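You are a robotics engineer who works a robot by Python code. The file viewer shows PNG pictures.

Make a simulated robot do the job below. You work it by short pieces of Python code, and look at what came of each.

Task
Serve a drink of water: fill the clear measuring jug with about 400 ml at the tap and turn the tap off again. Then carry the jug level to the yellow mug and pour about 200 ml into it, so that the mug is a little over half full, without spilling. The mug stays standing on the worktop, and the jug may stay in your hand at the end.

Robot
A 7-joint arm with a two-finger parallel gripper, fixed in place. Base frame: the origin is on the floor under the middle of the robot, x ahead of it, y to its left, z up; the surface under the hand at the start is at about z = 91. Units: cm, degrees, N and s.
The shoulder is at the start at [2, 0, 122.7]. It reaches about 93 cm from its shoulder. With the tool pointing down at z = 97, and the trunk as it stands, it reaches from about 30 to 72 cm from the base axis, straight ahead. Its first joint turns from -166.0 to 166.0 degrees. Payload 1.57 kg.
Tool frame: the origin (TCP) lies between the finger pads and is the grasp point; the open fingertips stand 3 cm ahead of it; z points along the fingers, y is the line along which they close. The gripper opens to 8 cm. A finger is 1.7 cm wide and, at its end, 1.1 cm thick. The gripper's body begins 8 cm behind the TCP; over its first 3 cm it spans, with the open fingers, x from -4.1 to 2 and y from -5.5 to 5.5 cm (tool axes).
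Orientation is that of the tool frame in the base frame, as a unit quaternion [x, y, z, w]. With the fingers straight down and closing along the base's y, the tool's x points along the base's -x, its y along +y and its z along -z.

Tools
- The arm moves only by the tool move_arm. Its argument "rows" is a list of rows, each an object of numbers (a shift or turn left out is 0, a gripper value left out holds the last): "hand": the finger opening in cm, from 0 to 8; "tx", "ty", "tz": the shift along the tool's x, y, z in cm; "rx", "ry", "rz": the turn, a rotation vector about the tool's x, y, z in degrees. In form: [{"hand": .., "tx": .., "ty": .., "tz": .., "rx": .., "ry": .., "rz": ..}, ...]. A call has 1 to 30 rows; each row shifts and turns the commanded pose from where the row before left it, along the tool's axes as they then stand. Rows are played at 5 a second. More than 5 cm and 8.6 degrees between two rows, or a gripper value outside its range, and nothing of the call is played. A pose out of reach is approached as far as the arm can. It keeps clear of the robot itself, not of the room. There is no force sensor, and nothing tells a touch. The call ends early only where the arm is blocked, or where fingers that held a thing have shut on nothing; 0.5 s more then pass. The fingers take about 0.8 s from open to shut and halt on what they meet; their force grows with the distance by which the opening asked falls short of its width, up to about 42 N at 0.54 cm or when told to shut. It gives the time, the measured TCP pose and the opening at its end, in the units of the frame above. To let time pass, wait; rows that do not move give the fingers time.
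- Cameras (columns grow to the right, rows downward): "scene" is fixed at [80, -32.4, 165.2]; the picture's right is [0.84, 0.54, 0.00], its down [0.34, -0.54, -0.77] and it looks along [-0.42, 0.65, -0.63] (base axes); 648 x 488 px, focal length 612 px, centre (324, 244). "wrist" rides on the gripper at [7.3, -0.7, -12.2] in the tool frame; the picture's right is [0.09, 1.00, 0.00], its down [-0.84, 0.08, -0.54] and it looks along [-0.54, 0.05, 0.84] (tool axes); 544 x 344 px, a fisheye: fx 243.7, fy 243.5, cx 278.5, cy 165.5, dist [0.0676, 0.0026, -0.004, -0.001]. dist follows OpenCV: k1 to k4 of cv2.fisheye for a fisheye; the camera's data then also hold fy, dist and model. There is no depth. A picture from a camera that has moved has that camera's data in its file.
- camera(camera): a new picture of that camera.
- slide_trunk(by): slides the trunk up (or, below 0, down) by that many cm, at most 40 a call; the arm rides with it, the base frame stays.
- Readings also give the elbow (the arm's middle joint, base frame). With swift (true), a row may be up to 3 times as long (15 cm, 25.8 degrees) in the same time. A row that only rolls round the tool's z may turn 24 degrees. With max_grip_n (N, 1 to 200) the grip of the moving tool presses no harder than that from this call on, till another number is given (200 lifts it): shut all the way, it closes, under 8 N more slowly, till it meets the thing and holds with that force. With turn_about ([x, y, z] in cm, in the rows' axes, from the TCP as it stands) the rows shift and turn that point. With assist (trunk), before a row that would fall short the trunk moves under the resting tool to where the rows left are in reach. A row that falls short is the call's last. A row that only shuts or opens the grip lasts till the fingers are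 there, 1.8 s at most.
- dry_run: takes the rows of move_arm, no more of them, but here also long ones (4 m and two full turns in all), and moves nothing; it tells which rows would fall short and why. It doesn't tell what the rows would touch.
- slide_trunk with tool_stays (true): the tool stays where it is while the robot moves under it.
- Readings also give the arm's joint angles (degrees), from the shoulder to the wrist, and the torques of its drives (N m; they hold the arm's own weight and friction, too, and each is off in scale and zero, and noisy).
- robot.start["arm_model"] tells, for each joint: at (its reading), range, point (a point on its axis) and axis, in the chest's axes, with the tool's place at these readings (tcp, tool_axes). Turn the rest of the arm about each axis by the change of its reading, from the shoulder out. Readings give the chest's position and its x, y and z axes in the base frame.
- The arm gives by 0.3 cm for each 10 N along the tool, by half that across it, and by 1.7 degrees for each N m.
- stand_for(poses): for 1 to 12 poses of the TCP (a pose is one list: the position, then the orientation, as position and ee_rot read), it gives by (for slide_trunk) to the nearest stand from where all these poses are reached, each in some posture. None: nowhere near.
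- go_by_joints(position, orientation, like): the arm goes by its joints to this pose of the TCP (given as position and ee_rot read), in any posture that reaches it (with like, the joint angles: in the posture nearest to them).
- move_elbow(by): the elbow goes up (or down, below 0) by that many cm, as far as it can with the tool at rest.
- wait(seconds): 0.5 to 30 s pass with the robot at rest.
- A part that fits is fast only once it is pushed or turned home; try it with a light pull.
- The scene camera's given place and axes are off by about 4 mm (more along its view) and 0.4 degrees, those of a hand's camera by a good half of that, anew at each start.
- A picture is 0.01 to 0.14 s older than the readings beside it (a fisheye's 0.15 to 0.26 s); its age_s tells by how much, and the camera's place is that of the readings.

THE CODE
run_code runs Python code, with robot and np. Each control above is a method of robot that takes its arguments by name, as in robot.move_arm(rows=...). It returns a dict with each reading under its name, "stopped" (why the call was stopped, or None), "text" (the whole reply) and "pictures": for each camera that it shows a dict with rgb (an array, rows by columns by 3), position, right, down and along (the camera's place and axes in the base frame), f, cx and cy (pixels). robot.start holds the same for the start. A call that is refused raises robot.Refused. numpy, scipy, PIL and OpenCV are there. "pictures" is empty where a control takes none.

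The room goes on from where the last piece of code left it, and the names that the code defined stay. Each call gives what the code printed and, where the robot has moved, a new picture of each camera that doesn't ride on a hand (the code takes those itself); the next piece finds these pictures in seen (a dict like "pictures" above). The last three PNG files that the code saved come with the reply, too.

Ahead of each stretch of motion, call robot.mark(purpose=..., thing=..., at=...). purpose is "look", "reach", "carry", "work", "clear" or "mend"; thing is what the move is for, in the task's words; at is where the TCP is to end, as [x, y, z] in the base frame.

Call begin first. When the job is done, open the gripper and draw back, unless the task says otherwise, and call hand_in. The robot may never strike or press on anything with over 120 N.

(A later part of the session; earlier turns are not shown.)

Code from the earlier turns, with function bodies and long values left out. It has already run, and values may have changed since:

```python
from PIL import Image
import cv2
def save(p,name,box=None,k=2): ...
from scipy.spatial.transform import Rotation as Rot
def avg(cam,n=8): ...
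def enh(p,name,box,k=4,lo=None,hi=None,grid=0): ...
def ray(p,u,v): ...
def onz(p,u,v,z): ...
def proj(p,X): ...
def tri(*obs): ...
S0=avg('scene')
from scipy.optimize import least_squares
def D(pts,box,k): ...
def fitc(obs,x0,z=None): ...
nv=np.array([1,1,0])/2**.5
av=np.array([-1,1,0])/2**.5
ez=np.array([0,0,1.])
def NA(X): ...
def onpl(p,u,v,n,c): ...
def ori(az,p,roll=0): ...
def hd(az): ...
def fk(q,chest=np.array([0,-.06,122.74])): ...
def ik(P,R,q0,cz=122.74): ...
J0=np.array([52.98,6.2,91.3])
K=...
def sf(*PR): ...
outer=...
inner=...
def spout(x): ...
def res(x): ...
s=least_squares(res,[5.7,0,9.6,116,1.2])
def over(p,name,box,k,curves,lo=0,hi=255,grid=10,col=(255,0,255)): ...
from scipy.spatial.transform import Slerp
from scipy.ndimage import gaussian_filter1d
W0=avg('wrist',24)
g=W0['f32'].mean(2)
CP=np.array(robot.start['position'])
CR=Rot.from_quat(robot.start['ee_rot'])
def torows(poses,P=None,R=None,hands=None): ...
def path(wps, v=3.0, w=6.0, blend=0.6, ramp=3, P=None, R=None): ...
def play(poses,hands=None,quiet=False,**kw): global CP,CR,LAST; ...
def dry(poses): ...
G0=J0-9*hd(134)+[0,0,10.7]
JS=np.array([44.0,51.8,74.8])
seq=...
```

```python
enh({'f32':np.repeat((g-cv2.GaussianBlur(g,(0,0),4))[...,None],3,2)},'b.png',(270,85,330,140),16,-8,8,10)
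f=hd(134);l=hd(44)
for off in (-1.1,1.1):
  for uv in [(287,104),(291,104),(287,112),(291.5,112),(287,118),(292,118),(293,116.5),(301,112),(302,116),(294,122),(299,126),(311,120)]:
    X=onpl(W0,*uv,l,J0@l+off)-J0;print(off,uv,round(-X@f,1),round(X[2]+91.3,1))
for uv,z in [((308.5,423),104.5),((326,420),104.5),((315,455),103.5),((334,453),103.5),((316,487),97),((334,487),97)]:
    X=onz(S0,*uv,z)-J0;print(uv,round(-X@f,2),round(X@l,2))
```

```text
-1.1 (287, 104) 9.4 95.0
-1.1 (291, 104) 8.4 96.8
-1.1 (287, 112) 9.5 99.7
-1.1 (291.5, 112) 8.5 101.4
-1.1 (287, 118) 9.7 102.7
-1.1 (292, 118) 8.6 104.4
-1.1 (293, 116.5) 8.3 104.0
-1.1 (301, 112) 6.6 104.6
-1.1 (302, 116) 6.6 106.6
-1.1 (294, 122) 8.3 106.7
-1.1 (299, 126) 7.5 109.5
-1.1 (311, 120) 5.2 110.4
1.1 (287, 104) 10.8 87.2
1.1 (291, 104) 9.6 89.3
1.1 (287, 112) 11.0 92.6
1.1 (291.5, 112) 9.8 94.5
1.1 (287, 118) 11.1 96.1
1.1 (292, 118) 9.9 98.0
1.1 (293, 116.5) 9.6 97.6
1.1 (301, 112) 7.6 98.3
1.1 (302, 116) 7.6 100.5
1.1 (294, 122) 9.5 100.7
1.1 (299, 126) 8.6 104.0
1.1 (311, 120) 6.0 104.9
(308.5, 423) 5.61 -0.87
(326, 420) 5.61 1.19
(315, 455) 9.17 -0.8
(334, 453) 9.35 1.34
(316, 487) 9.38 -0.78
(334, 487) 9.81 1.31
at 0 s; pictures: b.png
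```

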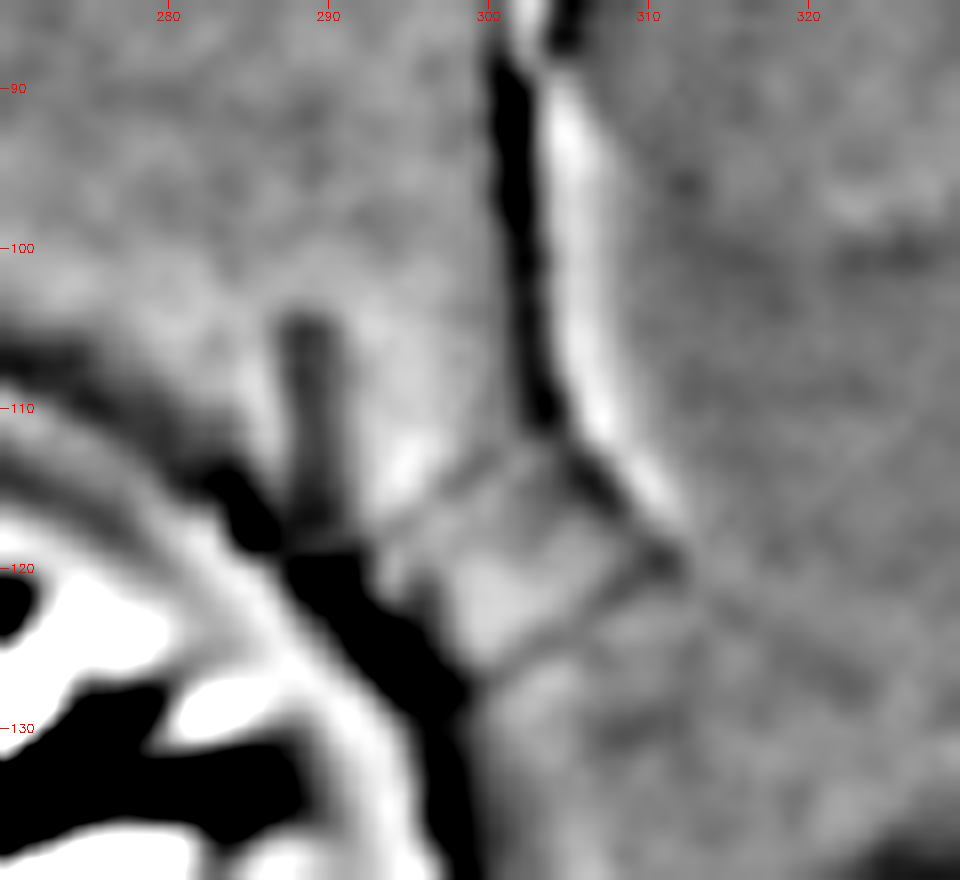

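```python
AZ=135.3
G0=J0-9.2*hd(AZ)+[0,0,9.9]
robot.mark(purpose='reach',thing='clear measuring jug',at=list(map(float,G0)))
ps=path([(G0+[0,0,9],ori(AZ,60))],v=3.5,w=7)
play(ps,hands=np.linspace(8,5.5,len(ps)))
W1=avg('wrist');S1=avg('scene')
save(W1,'w.png')
def circ(c,r,R=None,n=60):
    t=np.linspace(0,2*np.pi,n,endpoint=False);X=np.c_[r*np.cos(t),r*np.sin(t),0*t]
    return (X if R is None else R.apply(X))+c
def line(a,b,n=12): return np.linspace(np.array(a,float),np.array(b,float),n)
JUG=[circ(np.zeros(3),4.9),circ(np.array([0,0,14.25]),5.92),np.array([[7.2,0,14.0]])]+[np.r_[line([-5.8,s,13.3],[-9.3,s,13],8),line([-9.3,s,13],[-9.3,s,4])] for s in(-1.05,1.05)]
def jugc(P,R): return [R.apply(c)+P for c in JUG]
over(W1,'a.png',(170,0,400,250),4,jugc(J0,Rot.from_euler('z',AZ,degrees=True)),120,240)
```

```text
clock: 2.7
position: [59.31, -0.19, 109.98]
ee_rot: [0.365, 0.894, 0.099, -0.238]
finger_gap: 5.5
joint angles: [0.8, 60.2, -15.3, 50.5, 29.3, 96.7, 29.5]
joint torques: [-0.85, -19.56, -1.17, -4.84, 0.32, 0.46, -0.07]
elbow: [34.44, -1.5, 137.66]
joints allow a turn about the tool's z of: [150.0, -220.0]
trunk travel left (down, up): [-40.7, 7.3]
chest position: [-0.0, -0.05, 122.74]
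chest axes: [[1.0, 0.0, 0.0], [0.0, 1.0, -0.0001], [0.0, 0.0001, 1.0]]
rows 11 stopped None err [-0.21  0.08 -0.22] [ 0.06 -0.21  0.23]
at 3 s; pictures: scene, w.png, a.png
```

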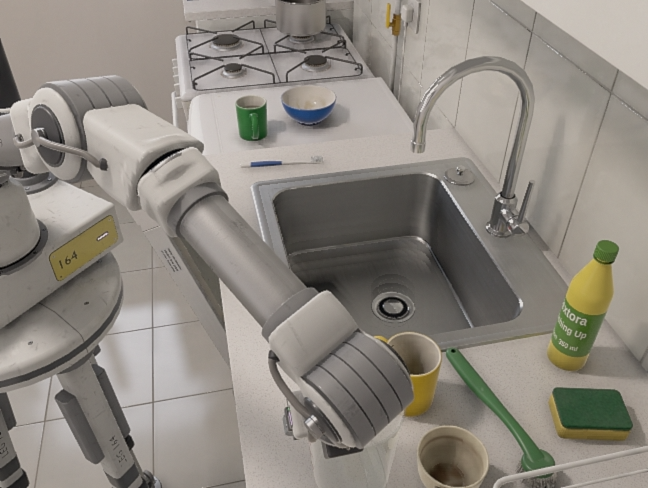

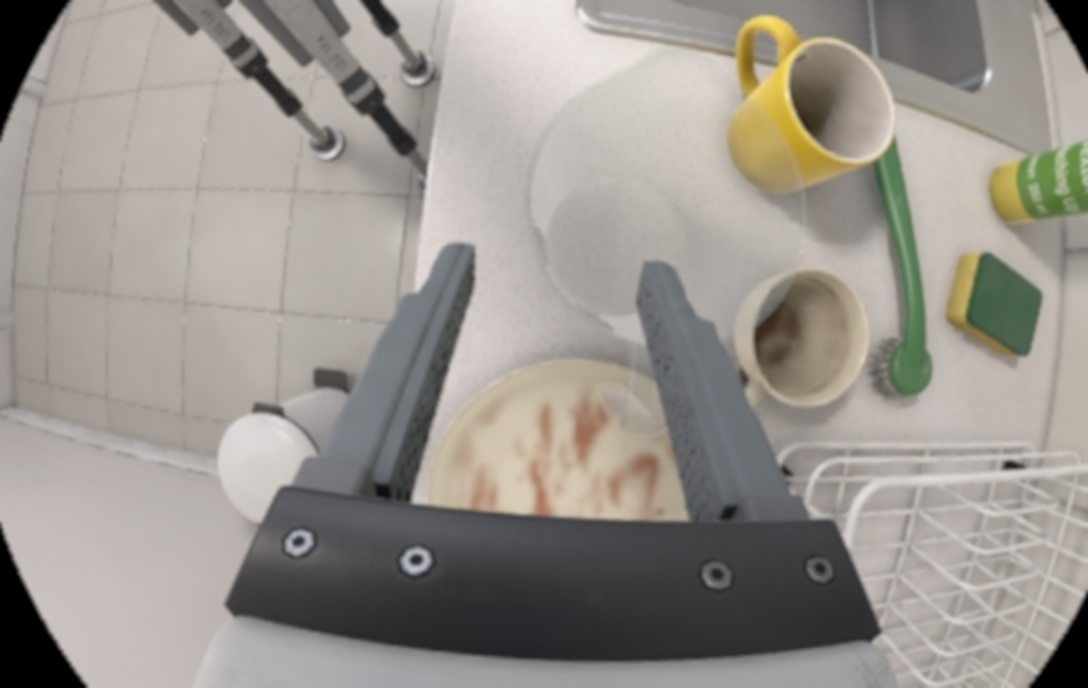

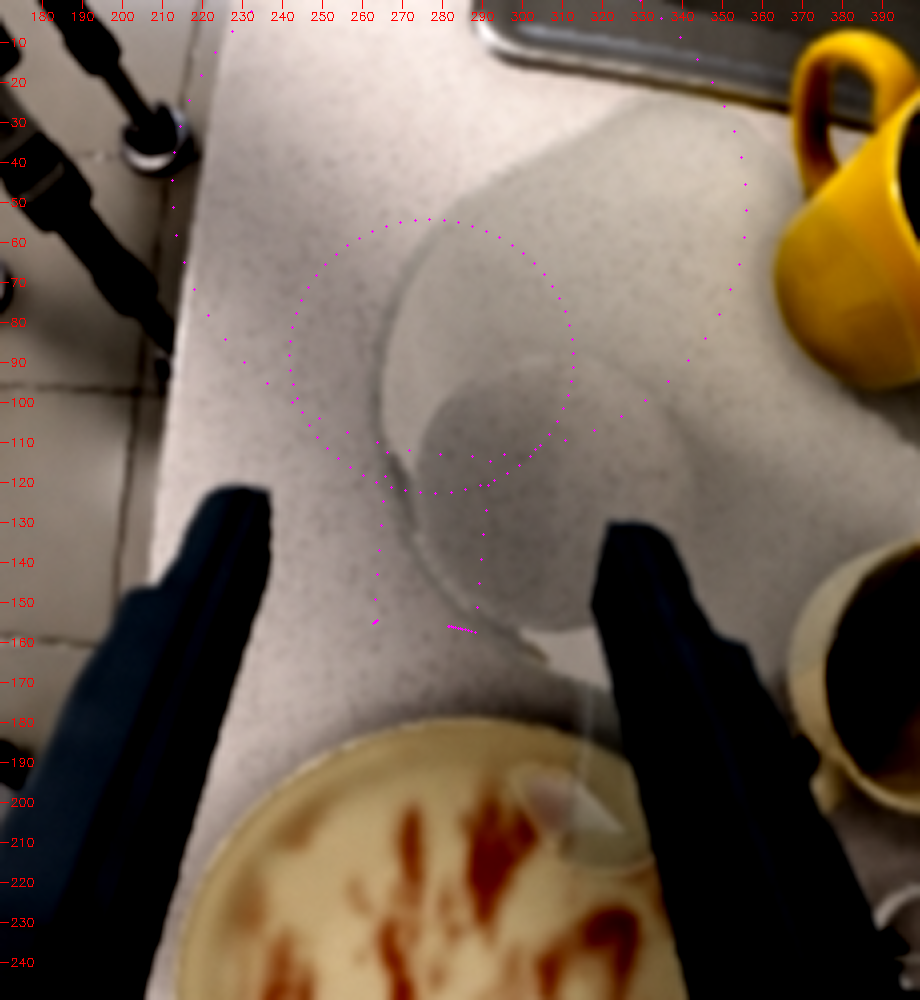

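```python
print({k:v for k,v in W1.items() if k not in('rgb','f32')})
over(W1,'a.png',(240,0,460,240),4.5,[circ([60.52,20.57,100.66],4),circ([60.52,20.57,91.3],3.85),np.array([[70.93,11.34,96.73],[44.7,15.06,92.05]])],120,240)
enh(S1,'b.png',(280,330,500,488),5,100,200,10)
d=np.abs(S1['f32']-S0['f32']).max(2);Image.fromarray(np.clip(d*8,0,255).astype(np.uint8)).resize((972,732)).save('c.png')
```

```text
{'position': array([ 58.89,  -0.71, 124.29]), 'right': array([0.6418, 0.7653, 0.0487]), 'down': array([ 0.7635, -0.6436,  0.052 ]), 'along': array([ 0.0712,  0.0039, -0.9974]), 'f': 243.7, 'cx': 278.5, 'cy': 165.5, 'fy': 243.5, 'dist': array([ 0.0676,  0.0026, -0.004 , -0.001 ]), 'model': 'fisheye', 'age_s': 0.183}
at 3 s; pictures: a.png, b.png, c.png
```

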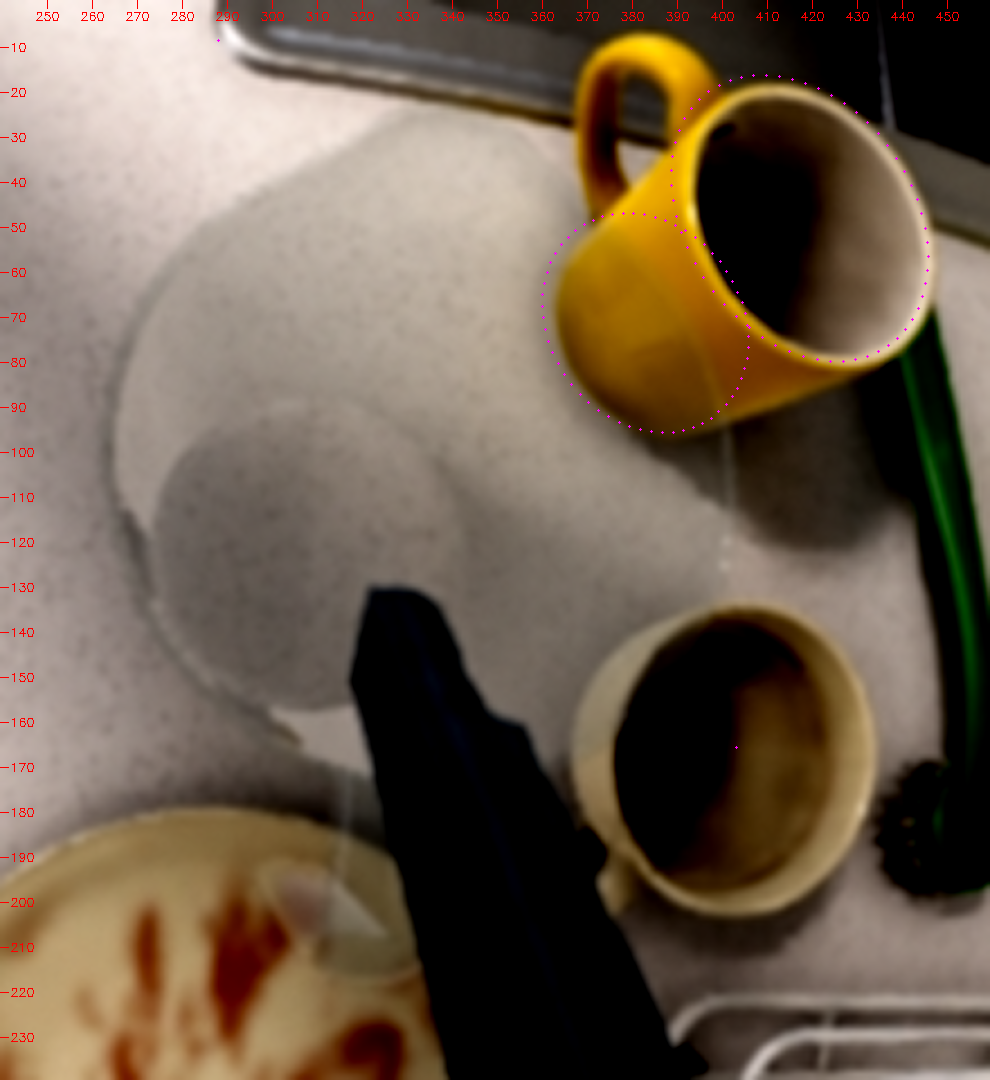

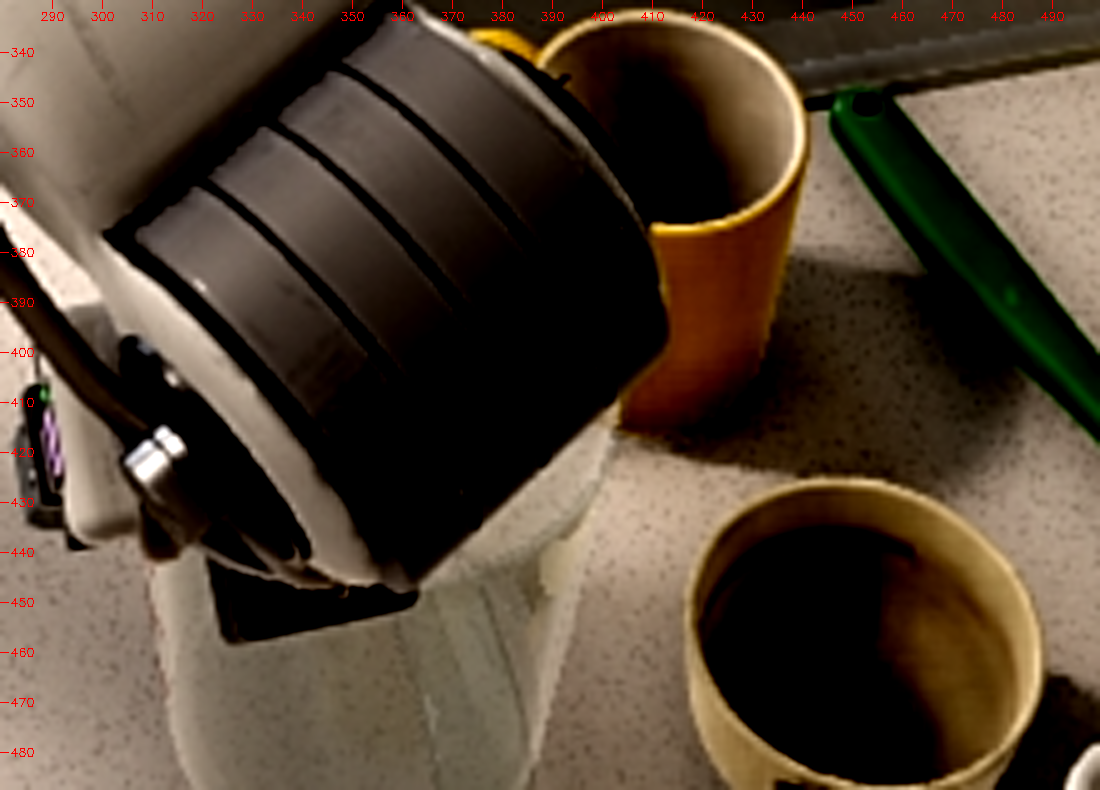

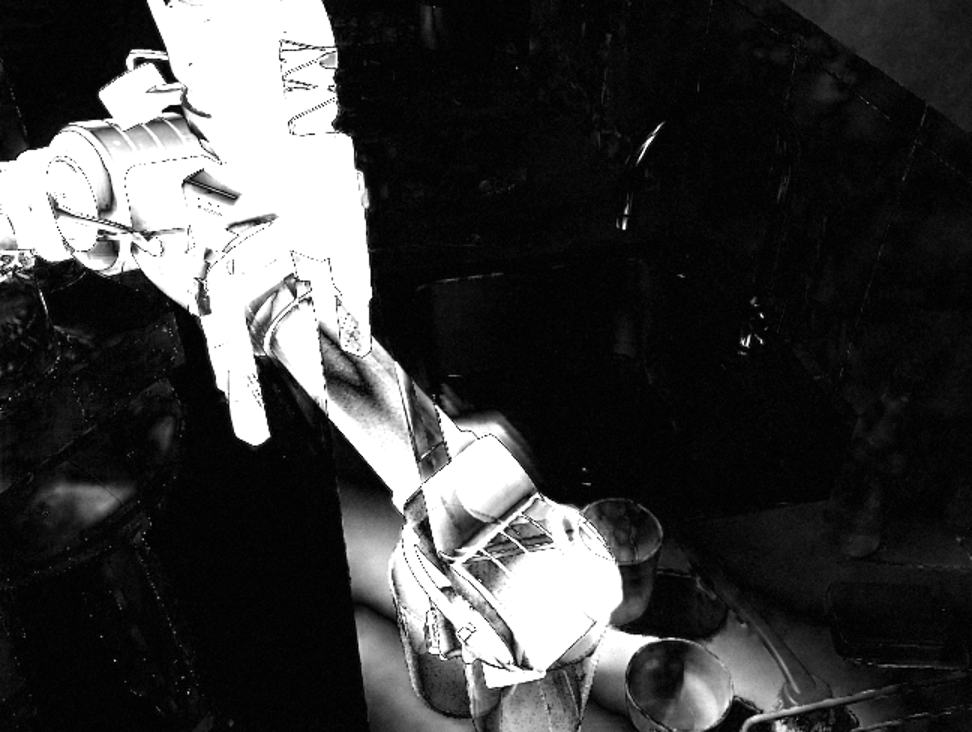

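```python
W1b=avg('wrist');print('change',np.abs(W1b['f32']-W1['f32']).mean())
rimW1=D([(114,440),(135,315),(205,222),(150,600),(215,690),(725,565),(727,450),(700,350),(645,255)],(240,0),4.5)
bW1=D([(152,545),(300,402),(200,445),(440,468),(465,545),(300,709),(215,680)],(240,0),4.5)
print(fitc([(W1,rimW1)],[59,6,105.5,6],105.54));print(fitc([(W1,bW1)],[59,6,91.3,5],91.3))
print(fitc([(W1,rimW1),(S1,D([(600,480),(560,540),(500,575),(615,430)],(280,330),5))],[59,6,105.5,6]))
g=W1b['f32'].mean(2)
enh(W1b,'b.png',(280,150,350,230),12,130,230,10)
for uv,z in [((359,450),104.5),((376,448),104.5),((366,480),103.7),((385,478),103.7)]: print(onz(S1,*uv,z).round(2))
print('lip',onz(W1,339,23,105.3))
```

```text
change 4.9555306
(array([ 59.23,   6.36, 105.5 ,   5.86]), array([-0.08,  0.05,  0.02, -0.02,  0.03,  0.09, -0.07, -0.08,  0.06]))
(array([ 59.45,   6.41, -17.68,   4.84]), array([ 0.08, -0.08, -0.04,  0.09, -0.  , -0.09,  0.05]))
(array([ 59.24,   6.66, 104.68,   6.12]), array([-0.09,  0.04,  0.02, -0.04,  0.02,  0.11, -0.04, -0.05,  0.09,
       -0.07,  0.13,  0.09, -0.2 ]))
[ 62.89   1.67 104.5 ]
[ 64.36   2.9  104.5 ]
[ 65.11  -0.6  103.7 ]
[ 66.73   0.7  103.7 ]
lip [ 54.2014215   11.22203822 105.3       ]
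at 3 s; pictures: b.png
```

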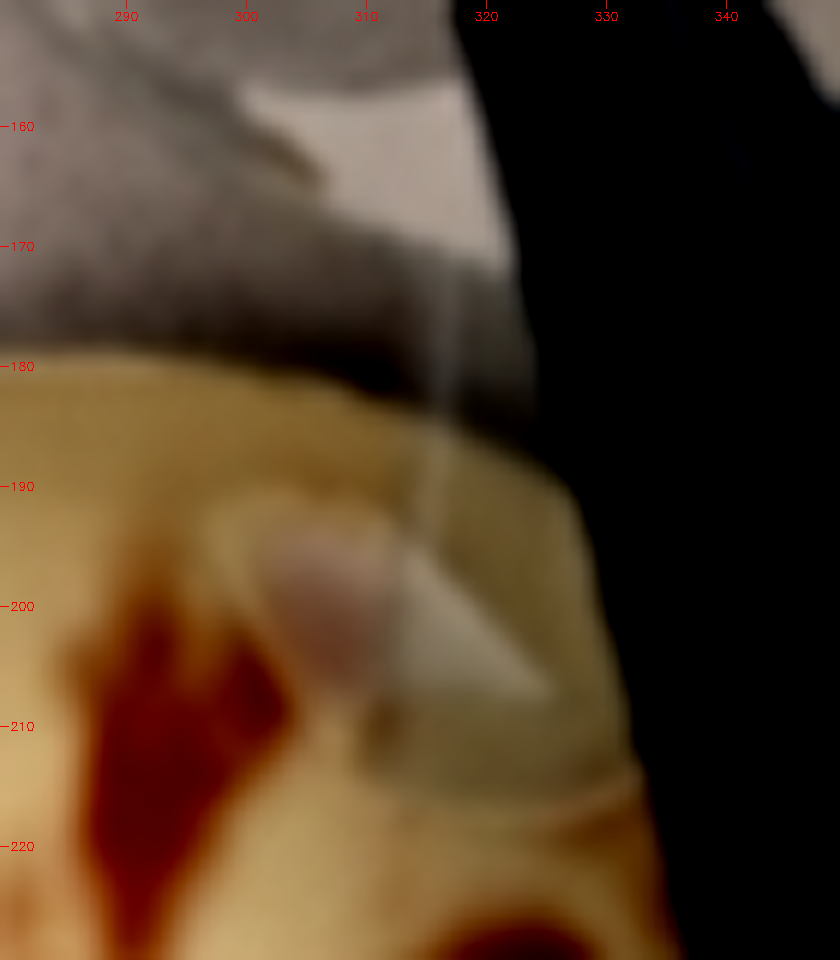

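```python
J1=np.array([59.3,6.35,91.3]);f=hd(AZ);l=hd(AZ-90)
for uv,z in [((322,216.5),103),((322,207),104.3),((314,172),104.5),((310,210),103.5),((297,191),95),((310,191),95)]:
    X=onz(W1,*uv,z)-J1;print(uv,round(-X@f,2),round(X@l,2))
G1=J1-9.2*f+[0,0,9.9]
MUG=np.array([60.55,20.6,100.65])
def pourpose(lip,az,tilt,pit):
    Rj=Rot.from_euler('z',az,degrees=True)*Rot.from_euler('y',tilt,degrees=True)
    return lip+Rj.apply([-16.4,0,-4.2]),ori(az,pit+tilt)
for pit in (68,72,75):
    print(pit)
    lip=MUG-2*hd(90)+[0,0,2]
    seq=[(G1+[0,0,8],ori(AZ,pit)),(G1,ori(AZ,pit)),(G1+[0,0,6],ori(AZ,pit)),(JS-9*hd(95)+[0,-10,30],ori(95,pit)),(JS-9*hd(95)+[0,0,9.9],ori(95,pit)),(JS-13*hd(95)+[0,0,22],ori(95,60)),(np.array([56,53,105]),ori(55,25)),(np.array([62.2,60.3,105.3]),ori(55,25)),(np.array([56,53,105]),ori(55,25)),(JS-13*hd(95)+[0,0,22],ori(95,60)),(JS-9*hd(95)+[0,0,9.9],ori(95,pit)),(JS-9*hd(95)+[0,-10,30],ori(95,pit)),pourpose(lip+[0,-4,8],90,0,pit),pourpose(lip,90,40,pit),pourpose(lip,90,80,pit)]
    dry(seq)
```

```text
(322, 216.5) 10.03 0.16
(322, 207) 8.87 -0.26
(314, 172) 5.93 -1.29
(310, 210) 9.37 -1.11
(297, 191) 9.01 -1.24
(310, 191) 8.9 0.37
68
every row is in reach
72
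every row is in reach
75
every row is in reach
at 3 s; pictures: scene
```

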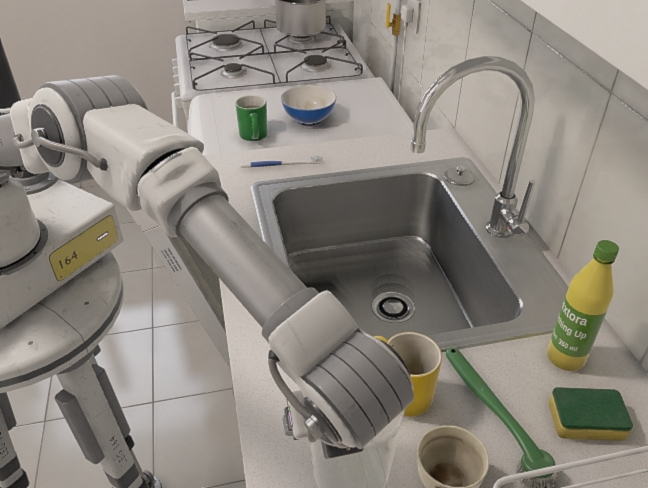

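```python
PIT=72;HR=9.4;HZ=9.9
G1=J1-HR*f-0.1*l+[0,0,HZ]
robot.mark(purpose='reach',thing='clear measuring jug',at=list(map(float,G1)))
ps=path([(G1+[0,0,8.6],ori(AZ,PIT)),(G1,ori(AZ,PIT))],v=2.2,w=6,blend=.6)
play(ps)
W2=avg('wrist');save(W2,'w.png')
over(W2,'a.png',(190,0,370,240),4,jugc(J1,Rot.from_euler('z',AZ,degrees=True)),60,240)
```

```text
clock: 5.1
position: [65.94, -0.34, 101.23]
ee_rot: [0.375, 0.913, 0.058, -0.148]
finger_gap: 5.5
joint angles: [-0.1, 75.2, -16.4, 31.9, 26.8, 89.2, 34.3]
joint torques: [-0.13, -20.77, -0.96, -5.14, 0.26, 0.27, -0.07]
elbow: [37.65, -0.59, 128.95]
joints allow a turn about the tool's z of: [140.0, -210.0]
trunk travel left (down, up): [-40.7, 7.3]
chest position: [-0.0, -0.06, 122.74]
chest axes: [[1.0, 0.0, 0.0], [0.0, 1.0, 0.0], [0.0, 0.0, 1.0]]
rows 10 stopped None err [ 0.03 -0.01  0.03] [0.   0.42 0.09]
at 5 s; pictures: scene, w.png, a.png
```

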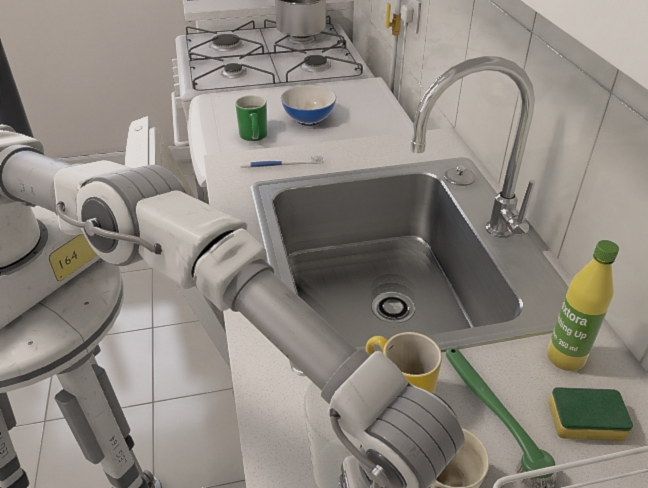

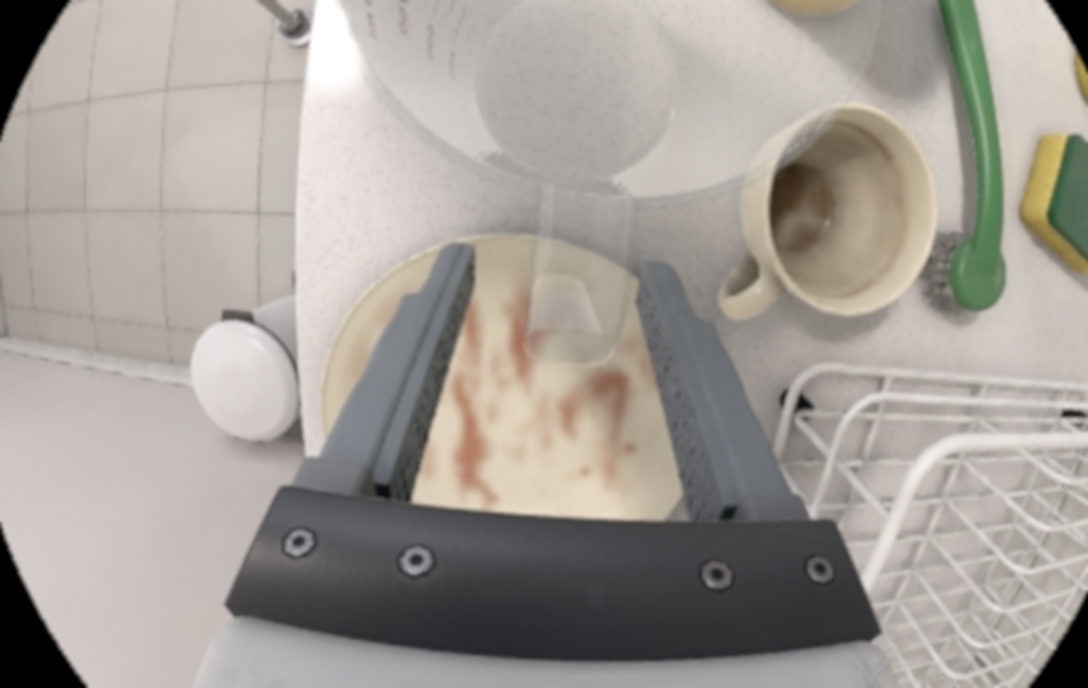

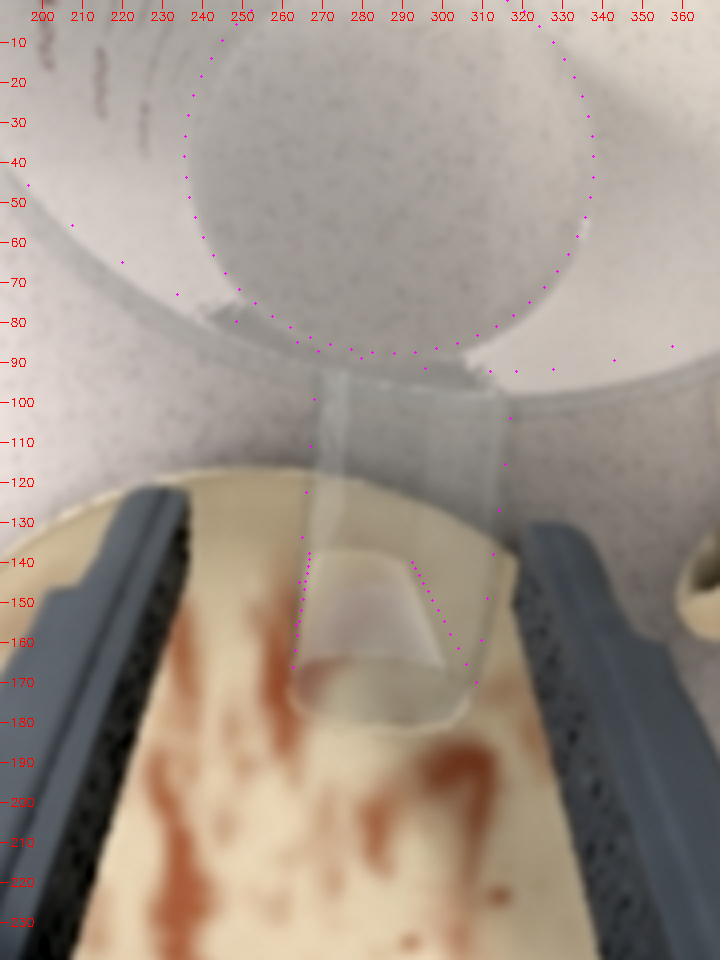

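```python
play([(CP,CR)],hands=[0])
W3=avg('wrist');save(W3,'w.png')
enh(W3,'a.png',(160,0,260,60),10,None,None,10)
def oncone(p,u,v,P,R,r0=4.85,k=0.075,far=True):
    o=R.inv().apply(p['position']-P);d=R.inv().apply(ray(p,u,v))
    a=d[0]**2+d[1]**2-(k*d[2])**2;b=2*(o[0]*d[0]+o[1]*d[1]-(r0+k*o[2])*k*d[2]);c=o[0]**2+o[1]**2-(r0+k*o[2])**2
    return [(o+t*d).round(2) for t in sorted(np.roots([a,b,c]).real)]
RJ1=Rot.from_euler('z',AZ,degrees=True)
for uv in [(226,32),(215,20),(201,8),(185,10)]: print(uv,oncone(W2,*uv,J1,RJ1))
```

```text
clock: 5.8
position: [65.97, -0.35, 101.31]
ee_rot: [0.375, 0.913, 0.061, -0.145]
finger_gap: 2.21
joint angles: [-0.1, 74.5, -16.3, 33.3, 26.9, 88.3, 33.8]
joint torques: [-0.5, -19.64, -1.15, -5.44, 0.29, 0.39, -0.03]
elbow: [37.79, -0.72, 129.27]
joints allow a turn about the tool's z of: [140.0, -210.0]
trunk travel left (down, up): [-40.7, 7.3]
chest position: [-0.01, -0.06, 122.74]
chest axes: [[1.0, 0.0, 0.0001], [0.0, 1.0, 0.0], [-0.0001, 0.0, 1.0]]
rows 1 stopped None err [ 0.06 -0.02  0.11] [ 0.19 -0.03  0.02]
(226, 32) [array([-6.65,  0.69, 24.48]), array([-0.95,  5.05,  3.85])]
(215, 20) [array([-6.64,  0.69, 24.32]), array([-0.92,  5.28,  6.8 ])]
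(201, 8) [array([-6.63,  0.68, 24.21]), array([-1.1 ,  5.46,  9.6 ])]
(185, 10) [array([-6.64,  0.63, 24.24]), array([-2.24,  5.33, 12.39])]
at 6 s; pictures: scene, w.png, a.png
```

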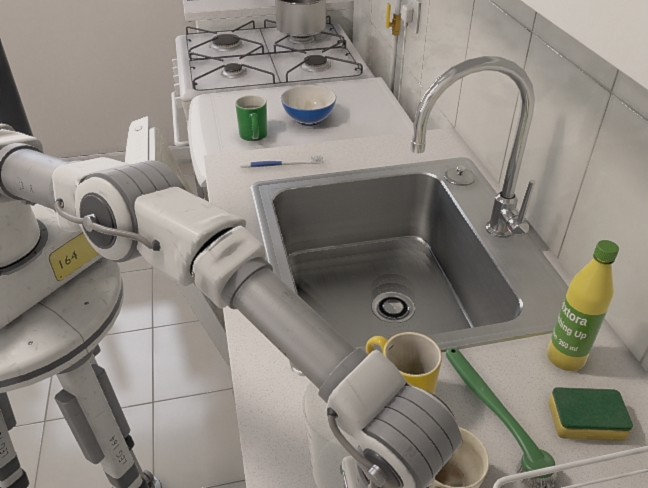

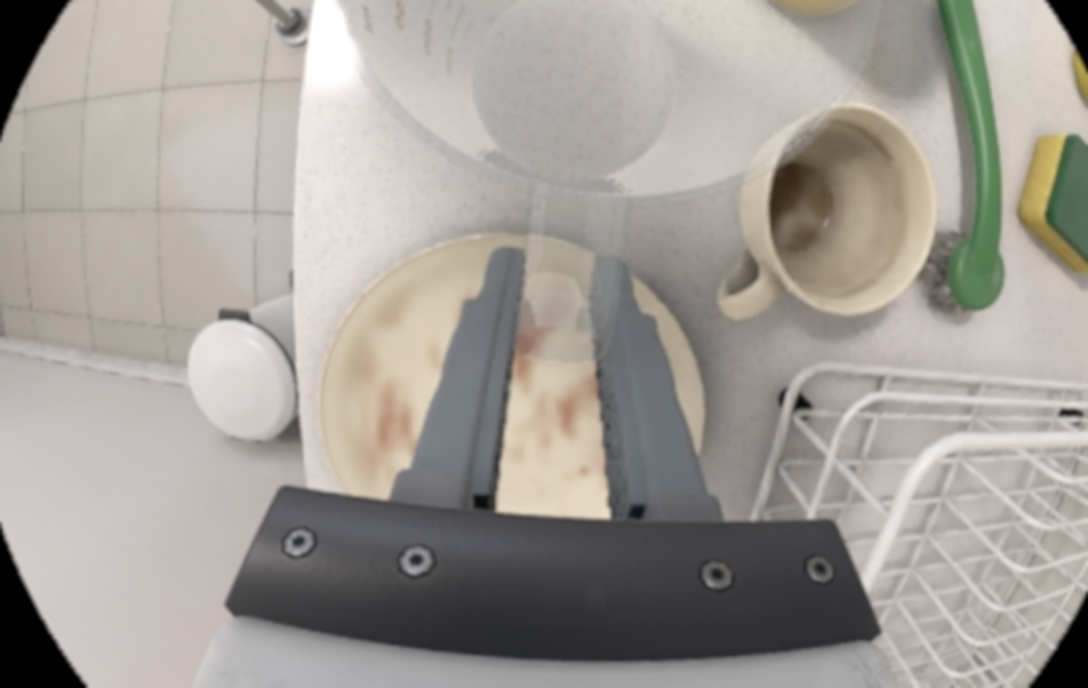

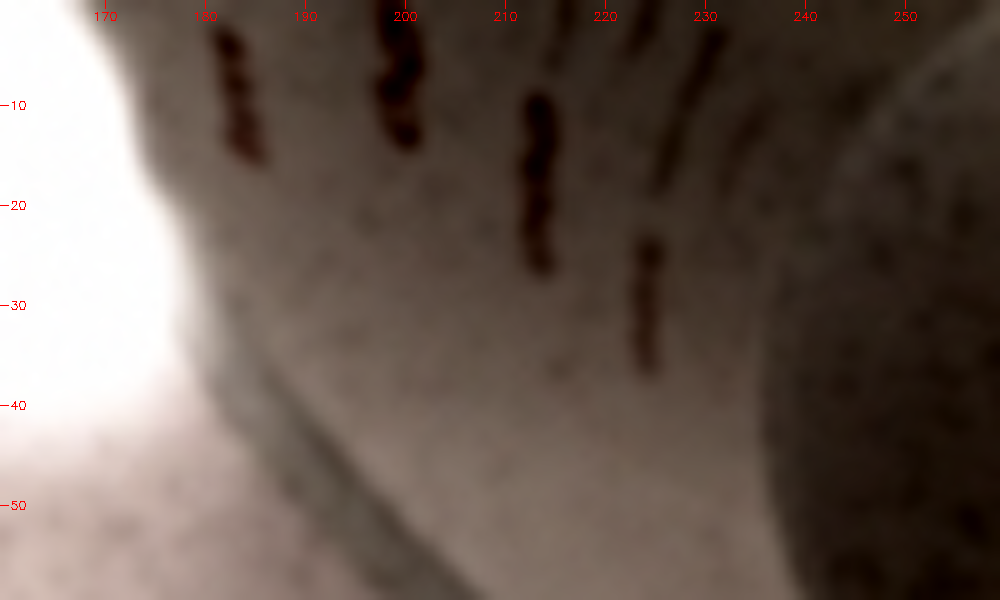

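```python
def held(B,az): return (np.array(B,float)-HR*hd(az)+[0,0,HZ],ori(az,PIT))
JS=np.array([44.1,52.0,74.9])
wps=[held([58,7,96.5],133),held([48.5,13,97.5],118),held([44,26,97],102),held([44,40,95],90),held([44,49,84],90),held([44.1,52,77.8],90)]
ps=path(wps,v=3.5,w=6,blend=.7)
dry(ps)
robot.mark(purpose='carry',thing='clear measuring jug',at=list(map(float,held(JS,90)[0])))
play(ps)
W4=avg('wrist');S4=avg('scene');save(W4,'w.png')
def jugpose(r=None):
    r=r or LAST;P=np.array(r['position']);R=Rot.from_quat(r['ee_rot']);Rj=R*ori(0,PIT).inv();return P-Rj.apply([-HR,0,HZ]),Rj
over(W4,'a.png',(190,0,370,200),5,jugc(*jugpose())+[circ([43.81,51.15,74.64],4.3)],30,240)
over(S4,'b.png',(330,200,460,340),7,jugc(*jugpose()),30,200)
```

```text
every row is in reach
clock: 10.9
position: [43.96, 42.51, 87.68]
ee_rot: [0.699, 0.698, 0.108, -0.112]
finger_gap: 2.21
joint angles: [-48.7, 64.4, -12.8, 83.4, 53.6, 30.8, 88.1]
joint torques: [-0.29, -19.25, -1.41, -4.12, 0.35, 0.04, -0.02]
elbow: [24.95, 25.12, 135.37]
joints allow a turn about the tool's z of: [90.0, -340.0]
trunk travel left (down, up): [-40.7, 7.3]
chest position: [0.01, -0.05, 122.78]
chest axes: [[1.0, 0.0, -0.0001], [0.0, 1.0, -0.0001], [0.0001, 0.0001, 1.0]]
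rows 23 stopped None err [-0.14 -0.09 -0.02] [-0.1   0.33 -0.03]
at 11 s; pictures: scene, w.png, a.png, b.png
```

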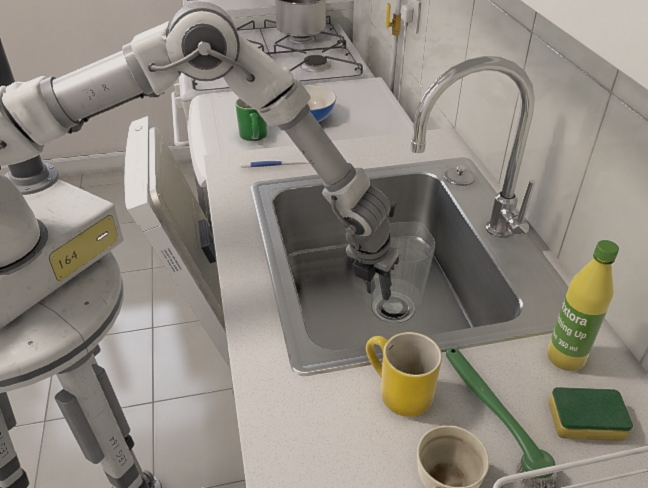

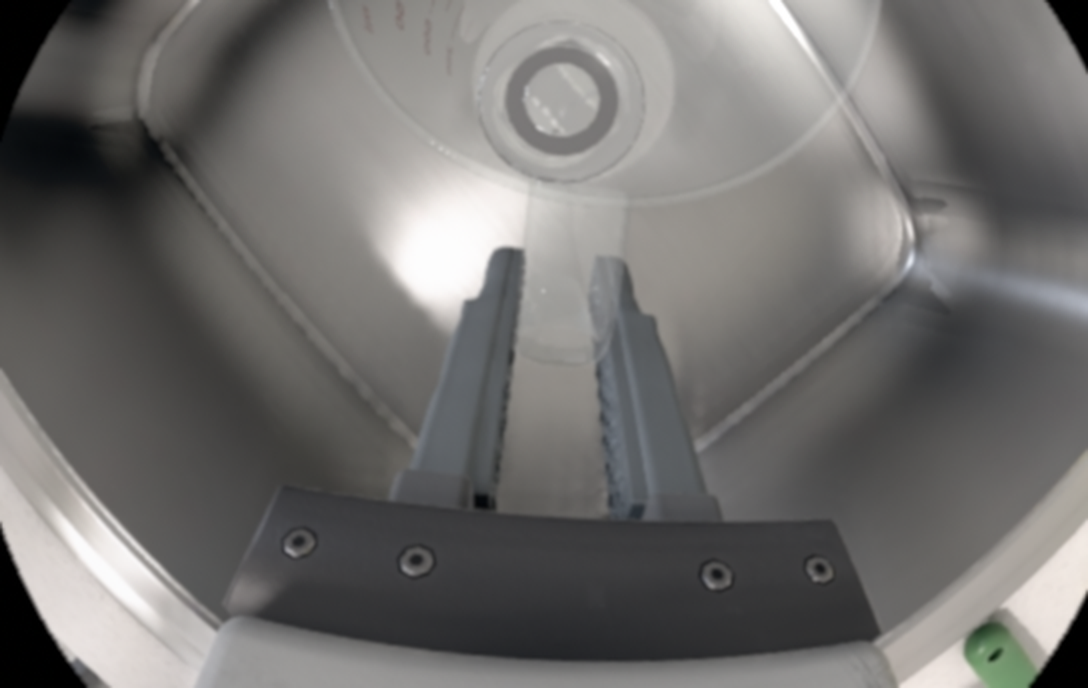

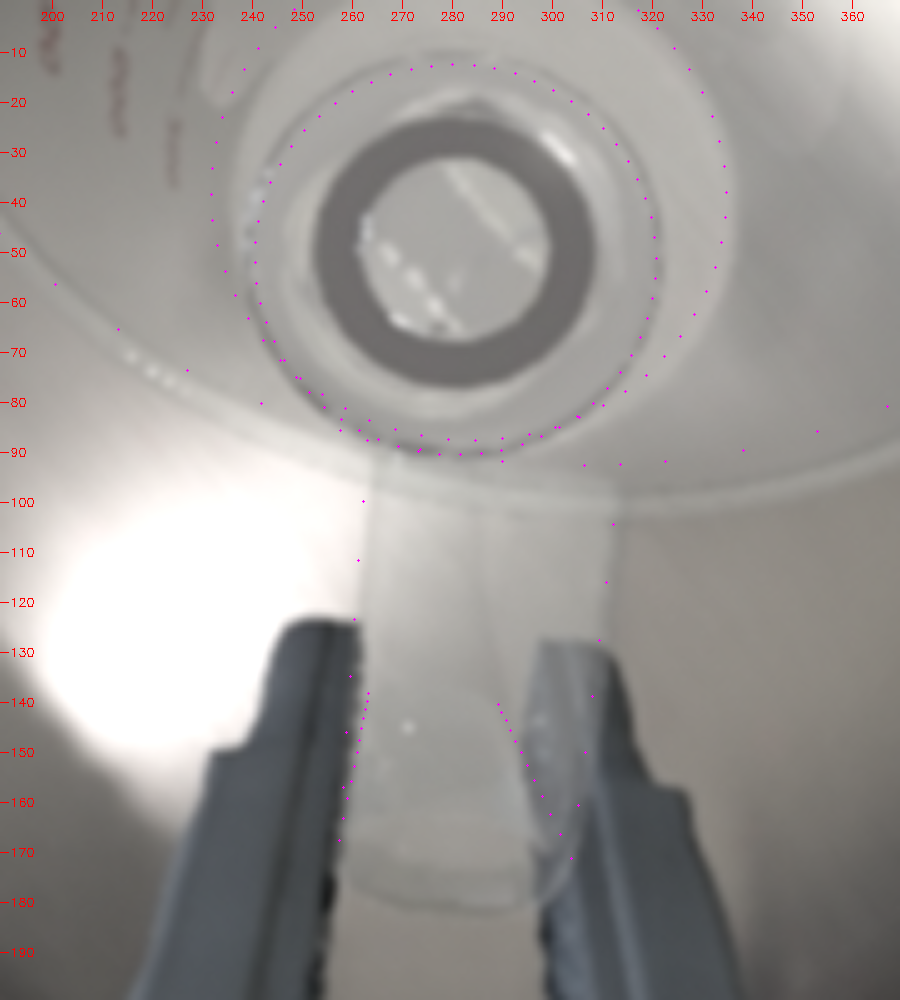

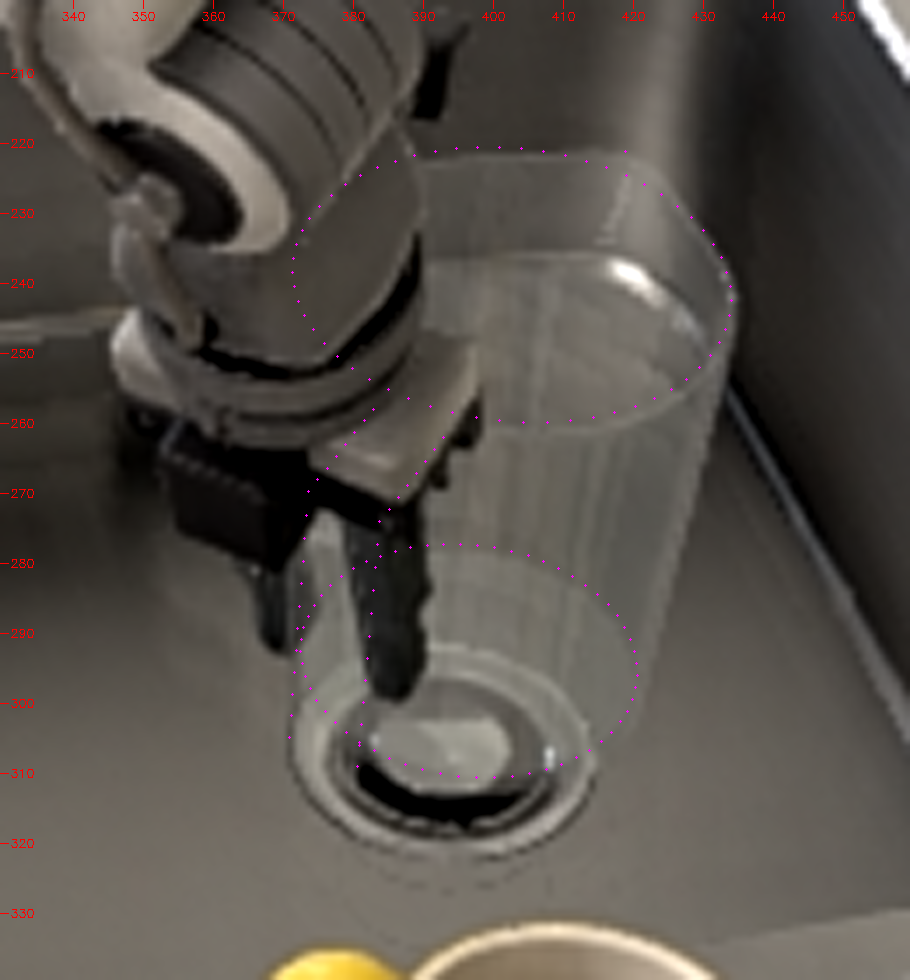

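```python
dS=D([(289,745),(596,745),(445,858),(440,640),(335,822),(555,822)],(330,200),7)
dW=D([(243,250),(662,260),(450,459),(450,50),(305,400),(600,400)],(190,0),5)
for off in ([0,0],[0.3,1.0]):
    print(fitc([(S4,dS-off),(W4,dW)],[43.8,51.2,74.6,4.4]))
print(tri((W0,453,63.5),(W4,280.5,49.7)))
print(tri((S4,393,306.5),(W4,280.5,49.7)))
```

```text
(array([43.66, 51.25, 74.53,  4.52]), array([ 0.05,  0.02,  0.05, -0.  ,  0.11, -0.19, -0.09,  0.07, -0.02,
        0.05, -0.06,  0.02]))
(array([43.62, 51.19, 74.84,  4.49]), array([ 0.1 ,  0.02,  0.06,  0.04,  0.14, -0.2 , -0.14,  0.08, -0.04,
        0.02, -0.1 ,  0.02]))
(array([43.8 , 51.27, 74.63]), [0.03, 0.03])
(array([43.73, 51.3 , 74.39]), [0.04, 0.04])
at 11 s; pictures: none, as the robot has not moved
```

```python
JS=np.array([44.05,51.8,74.65])
play(path([held(JS,90)],v=1.2,ramp=2))
W5=avg('wrist');S5=avg('scene')
over(W5,'a.png',(190,0,370,200),5,jugc(*jugpose())+[circ([43.7,51.25,74.64],4.5)],30,240)
over(S5,'b.png',(330,200,460,340),7,jugc(*jugpose()),30,200)
Image.fromarray(np.clip(128+(W5['f32']-W4['f32'])*5,0,255).astype(np.uint8)).resize((1088,688)).save('c.png')
```

```text
clock: 12.2
position: [43.94, 42.39, 84.5]
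ee_rot: [0.699, 0.698, 0.112, -0.109]
finger_gap: 2.21
joint angles: [-47.4, 68.1, -10.7, 81.8, 54.6, 27.9, 85.9]
joint torques: [-0.88, -18.85, -1.23, -4.27, 0.33, 0.18, 0.0]
elbow: [26.11, 25.0, 133.06]
joints allow a turn about the tool's z of: [90.0, -340.0]
trunk travel left (down, up): [-40.7, 7.3]
chest position: [0.01, -0.05, 122.77]
chest axes: [[1.0, 0.0, -0.0001], [0.0, 1.0, -0.0001], [0.0001, 0.0001, 1.0]]
rows 5 stopped None err [-0.11 -0.01 -0.05] [-0.02 -0.23 -0.12]
at 12 s; pictures: scene, a.png, b.png, c.png
```

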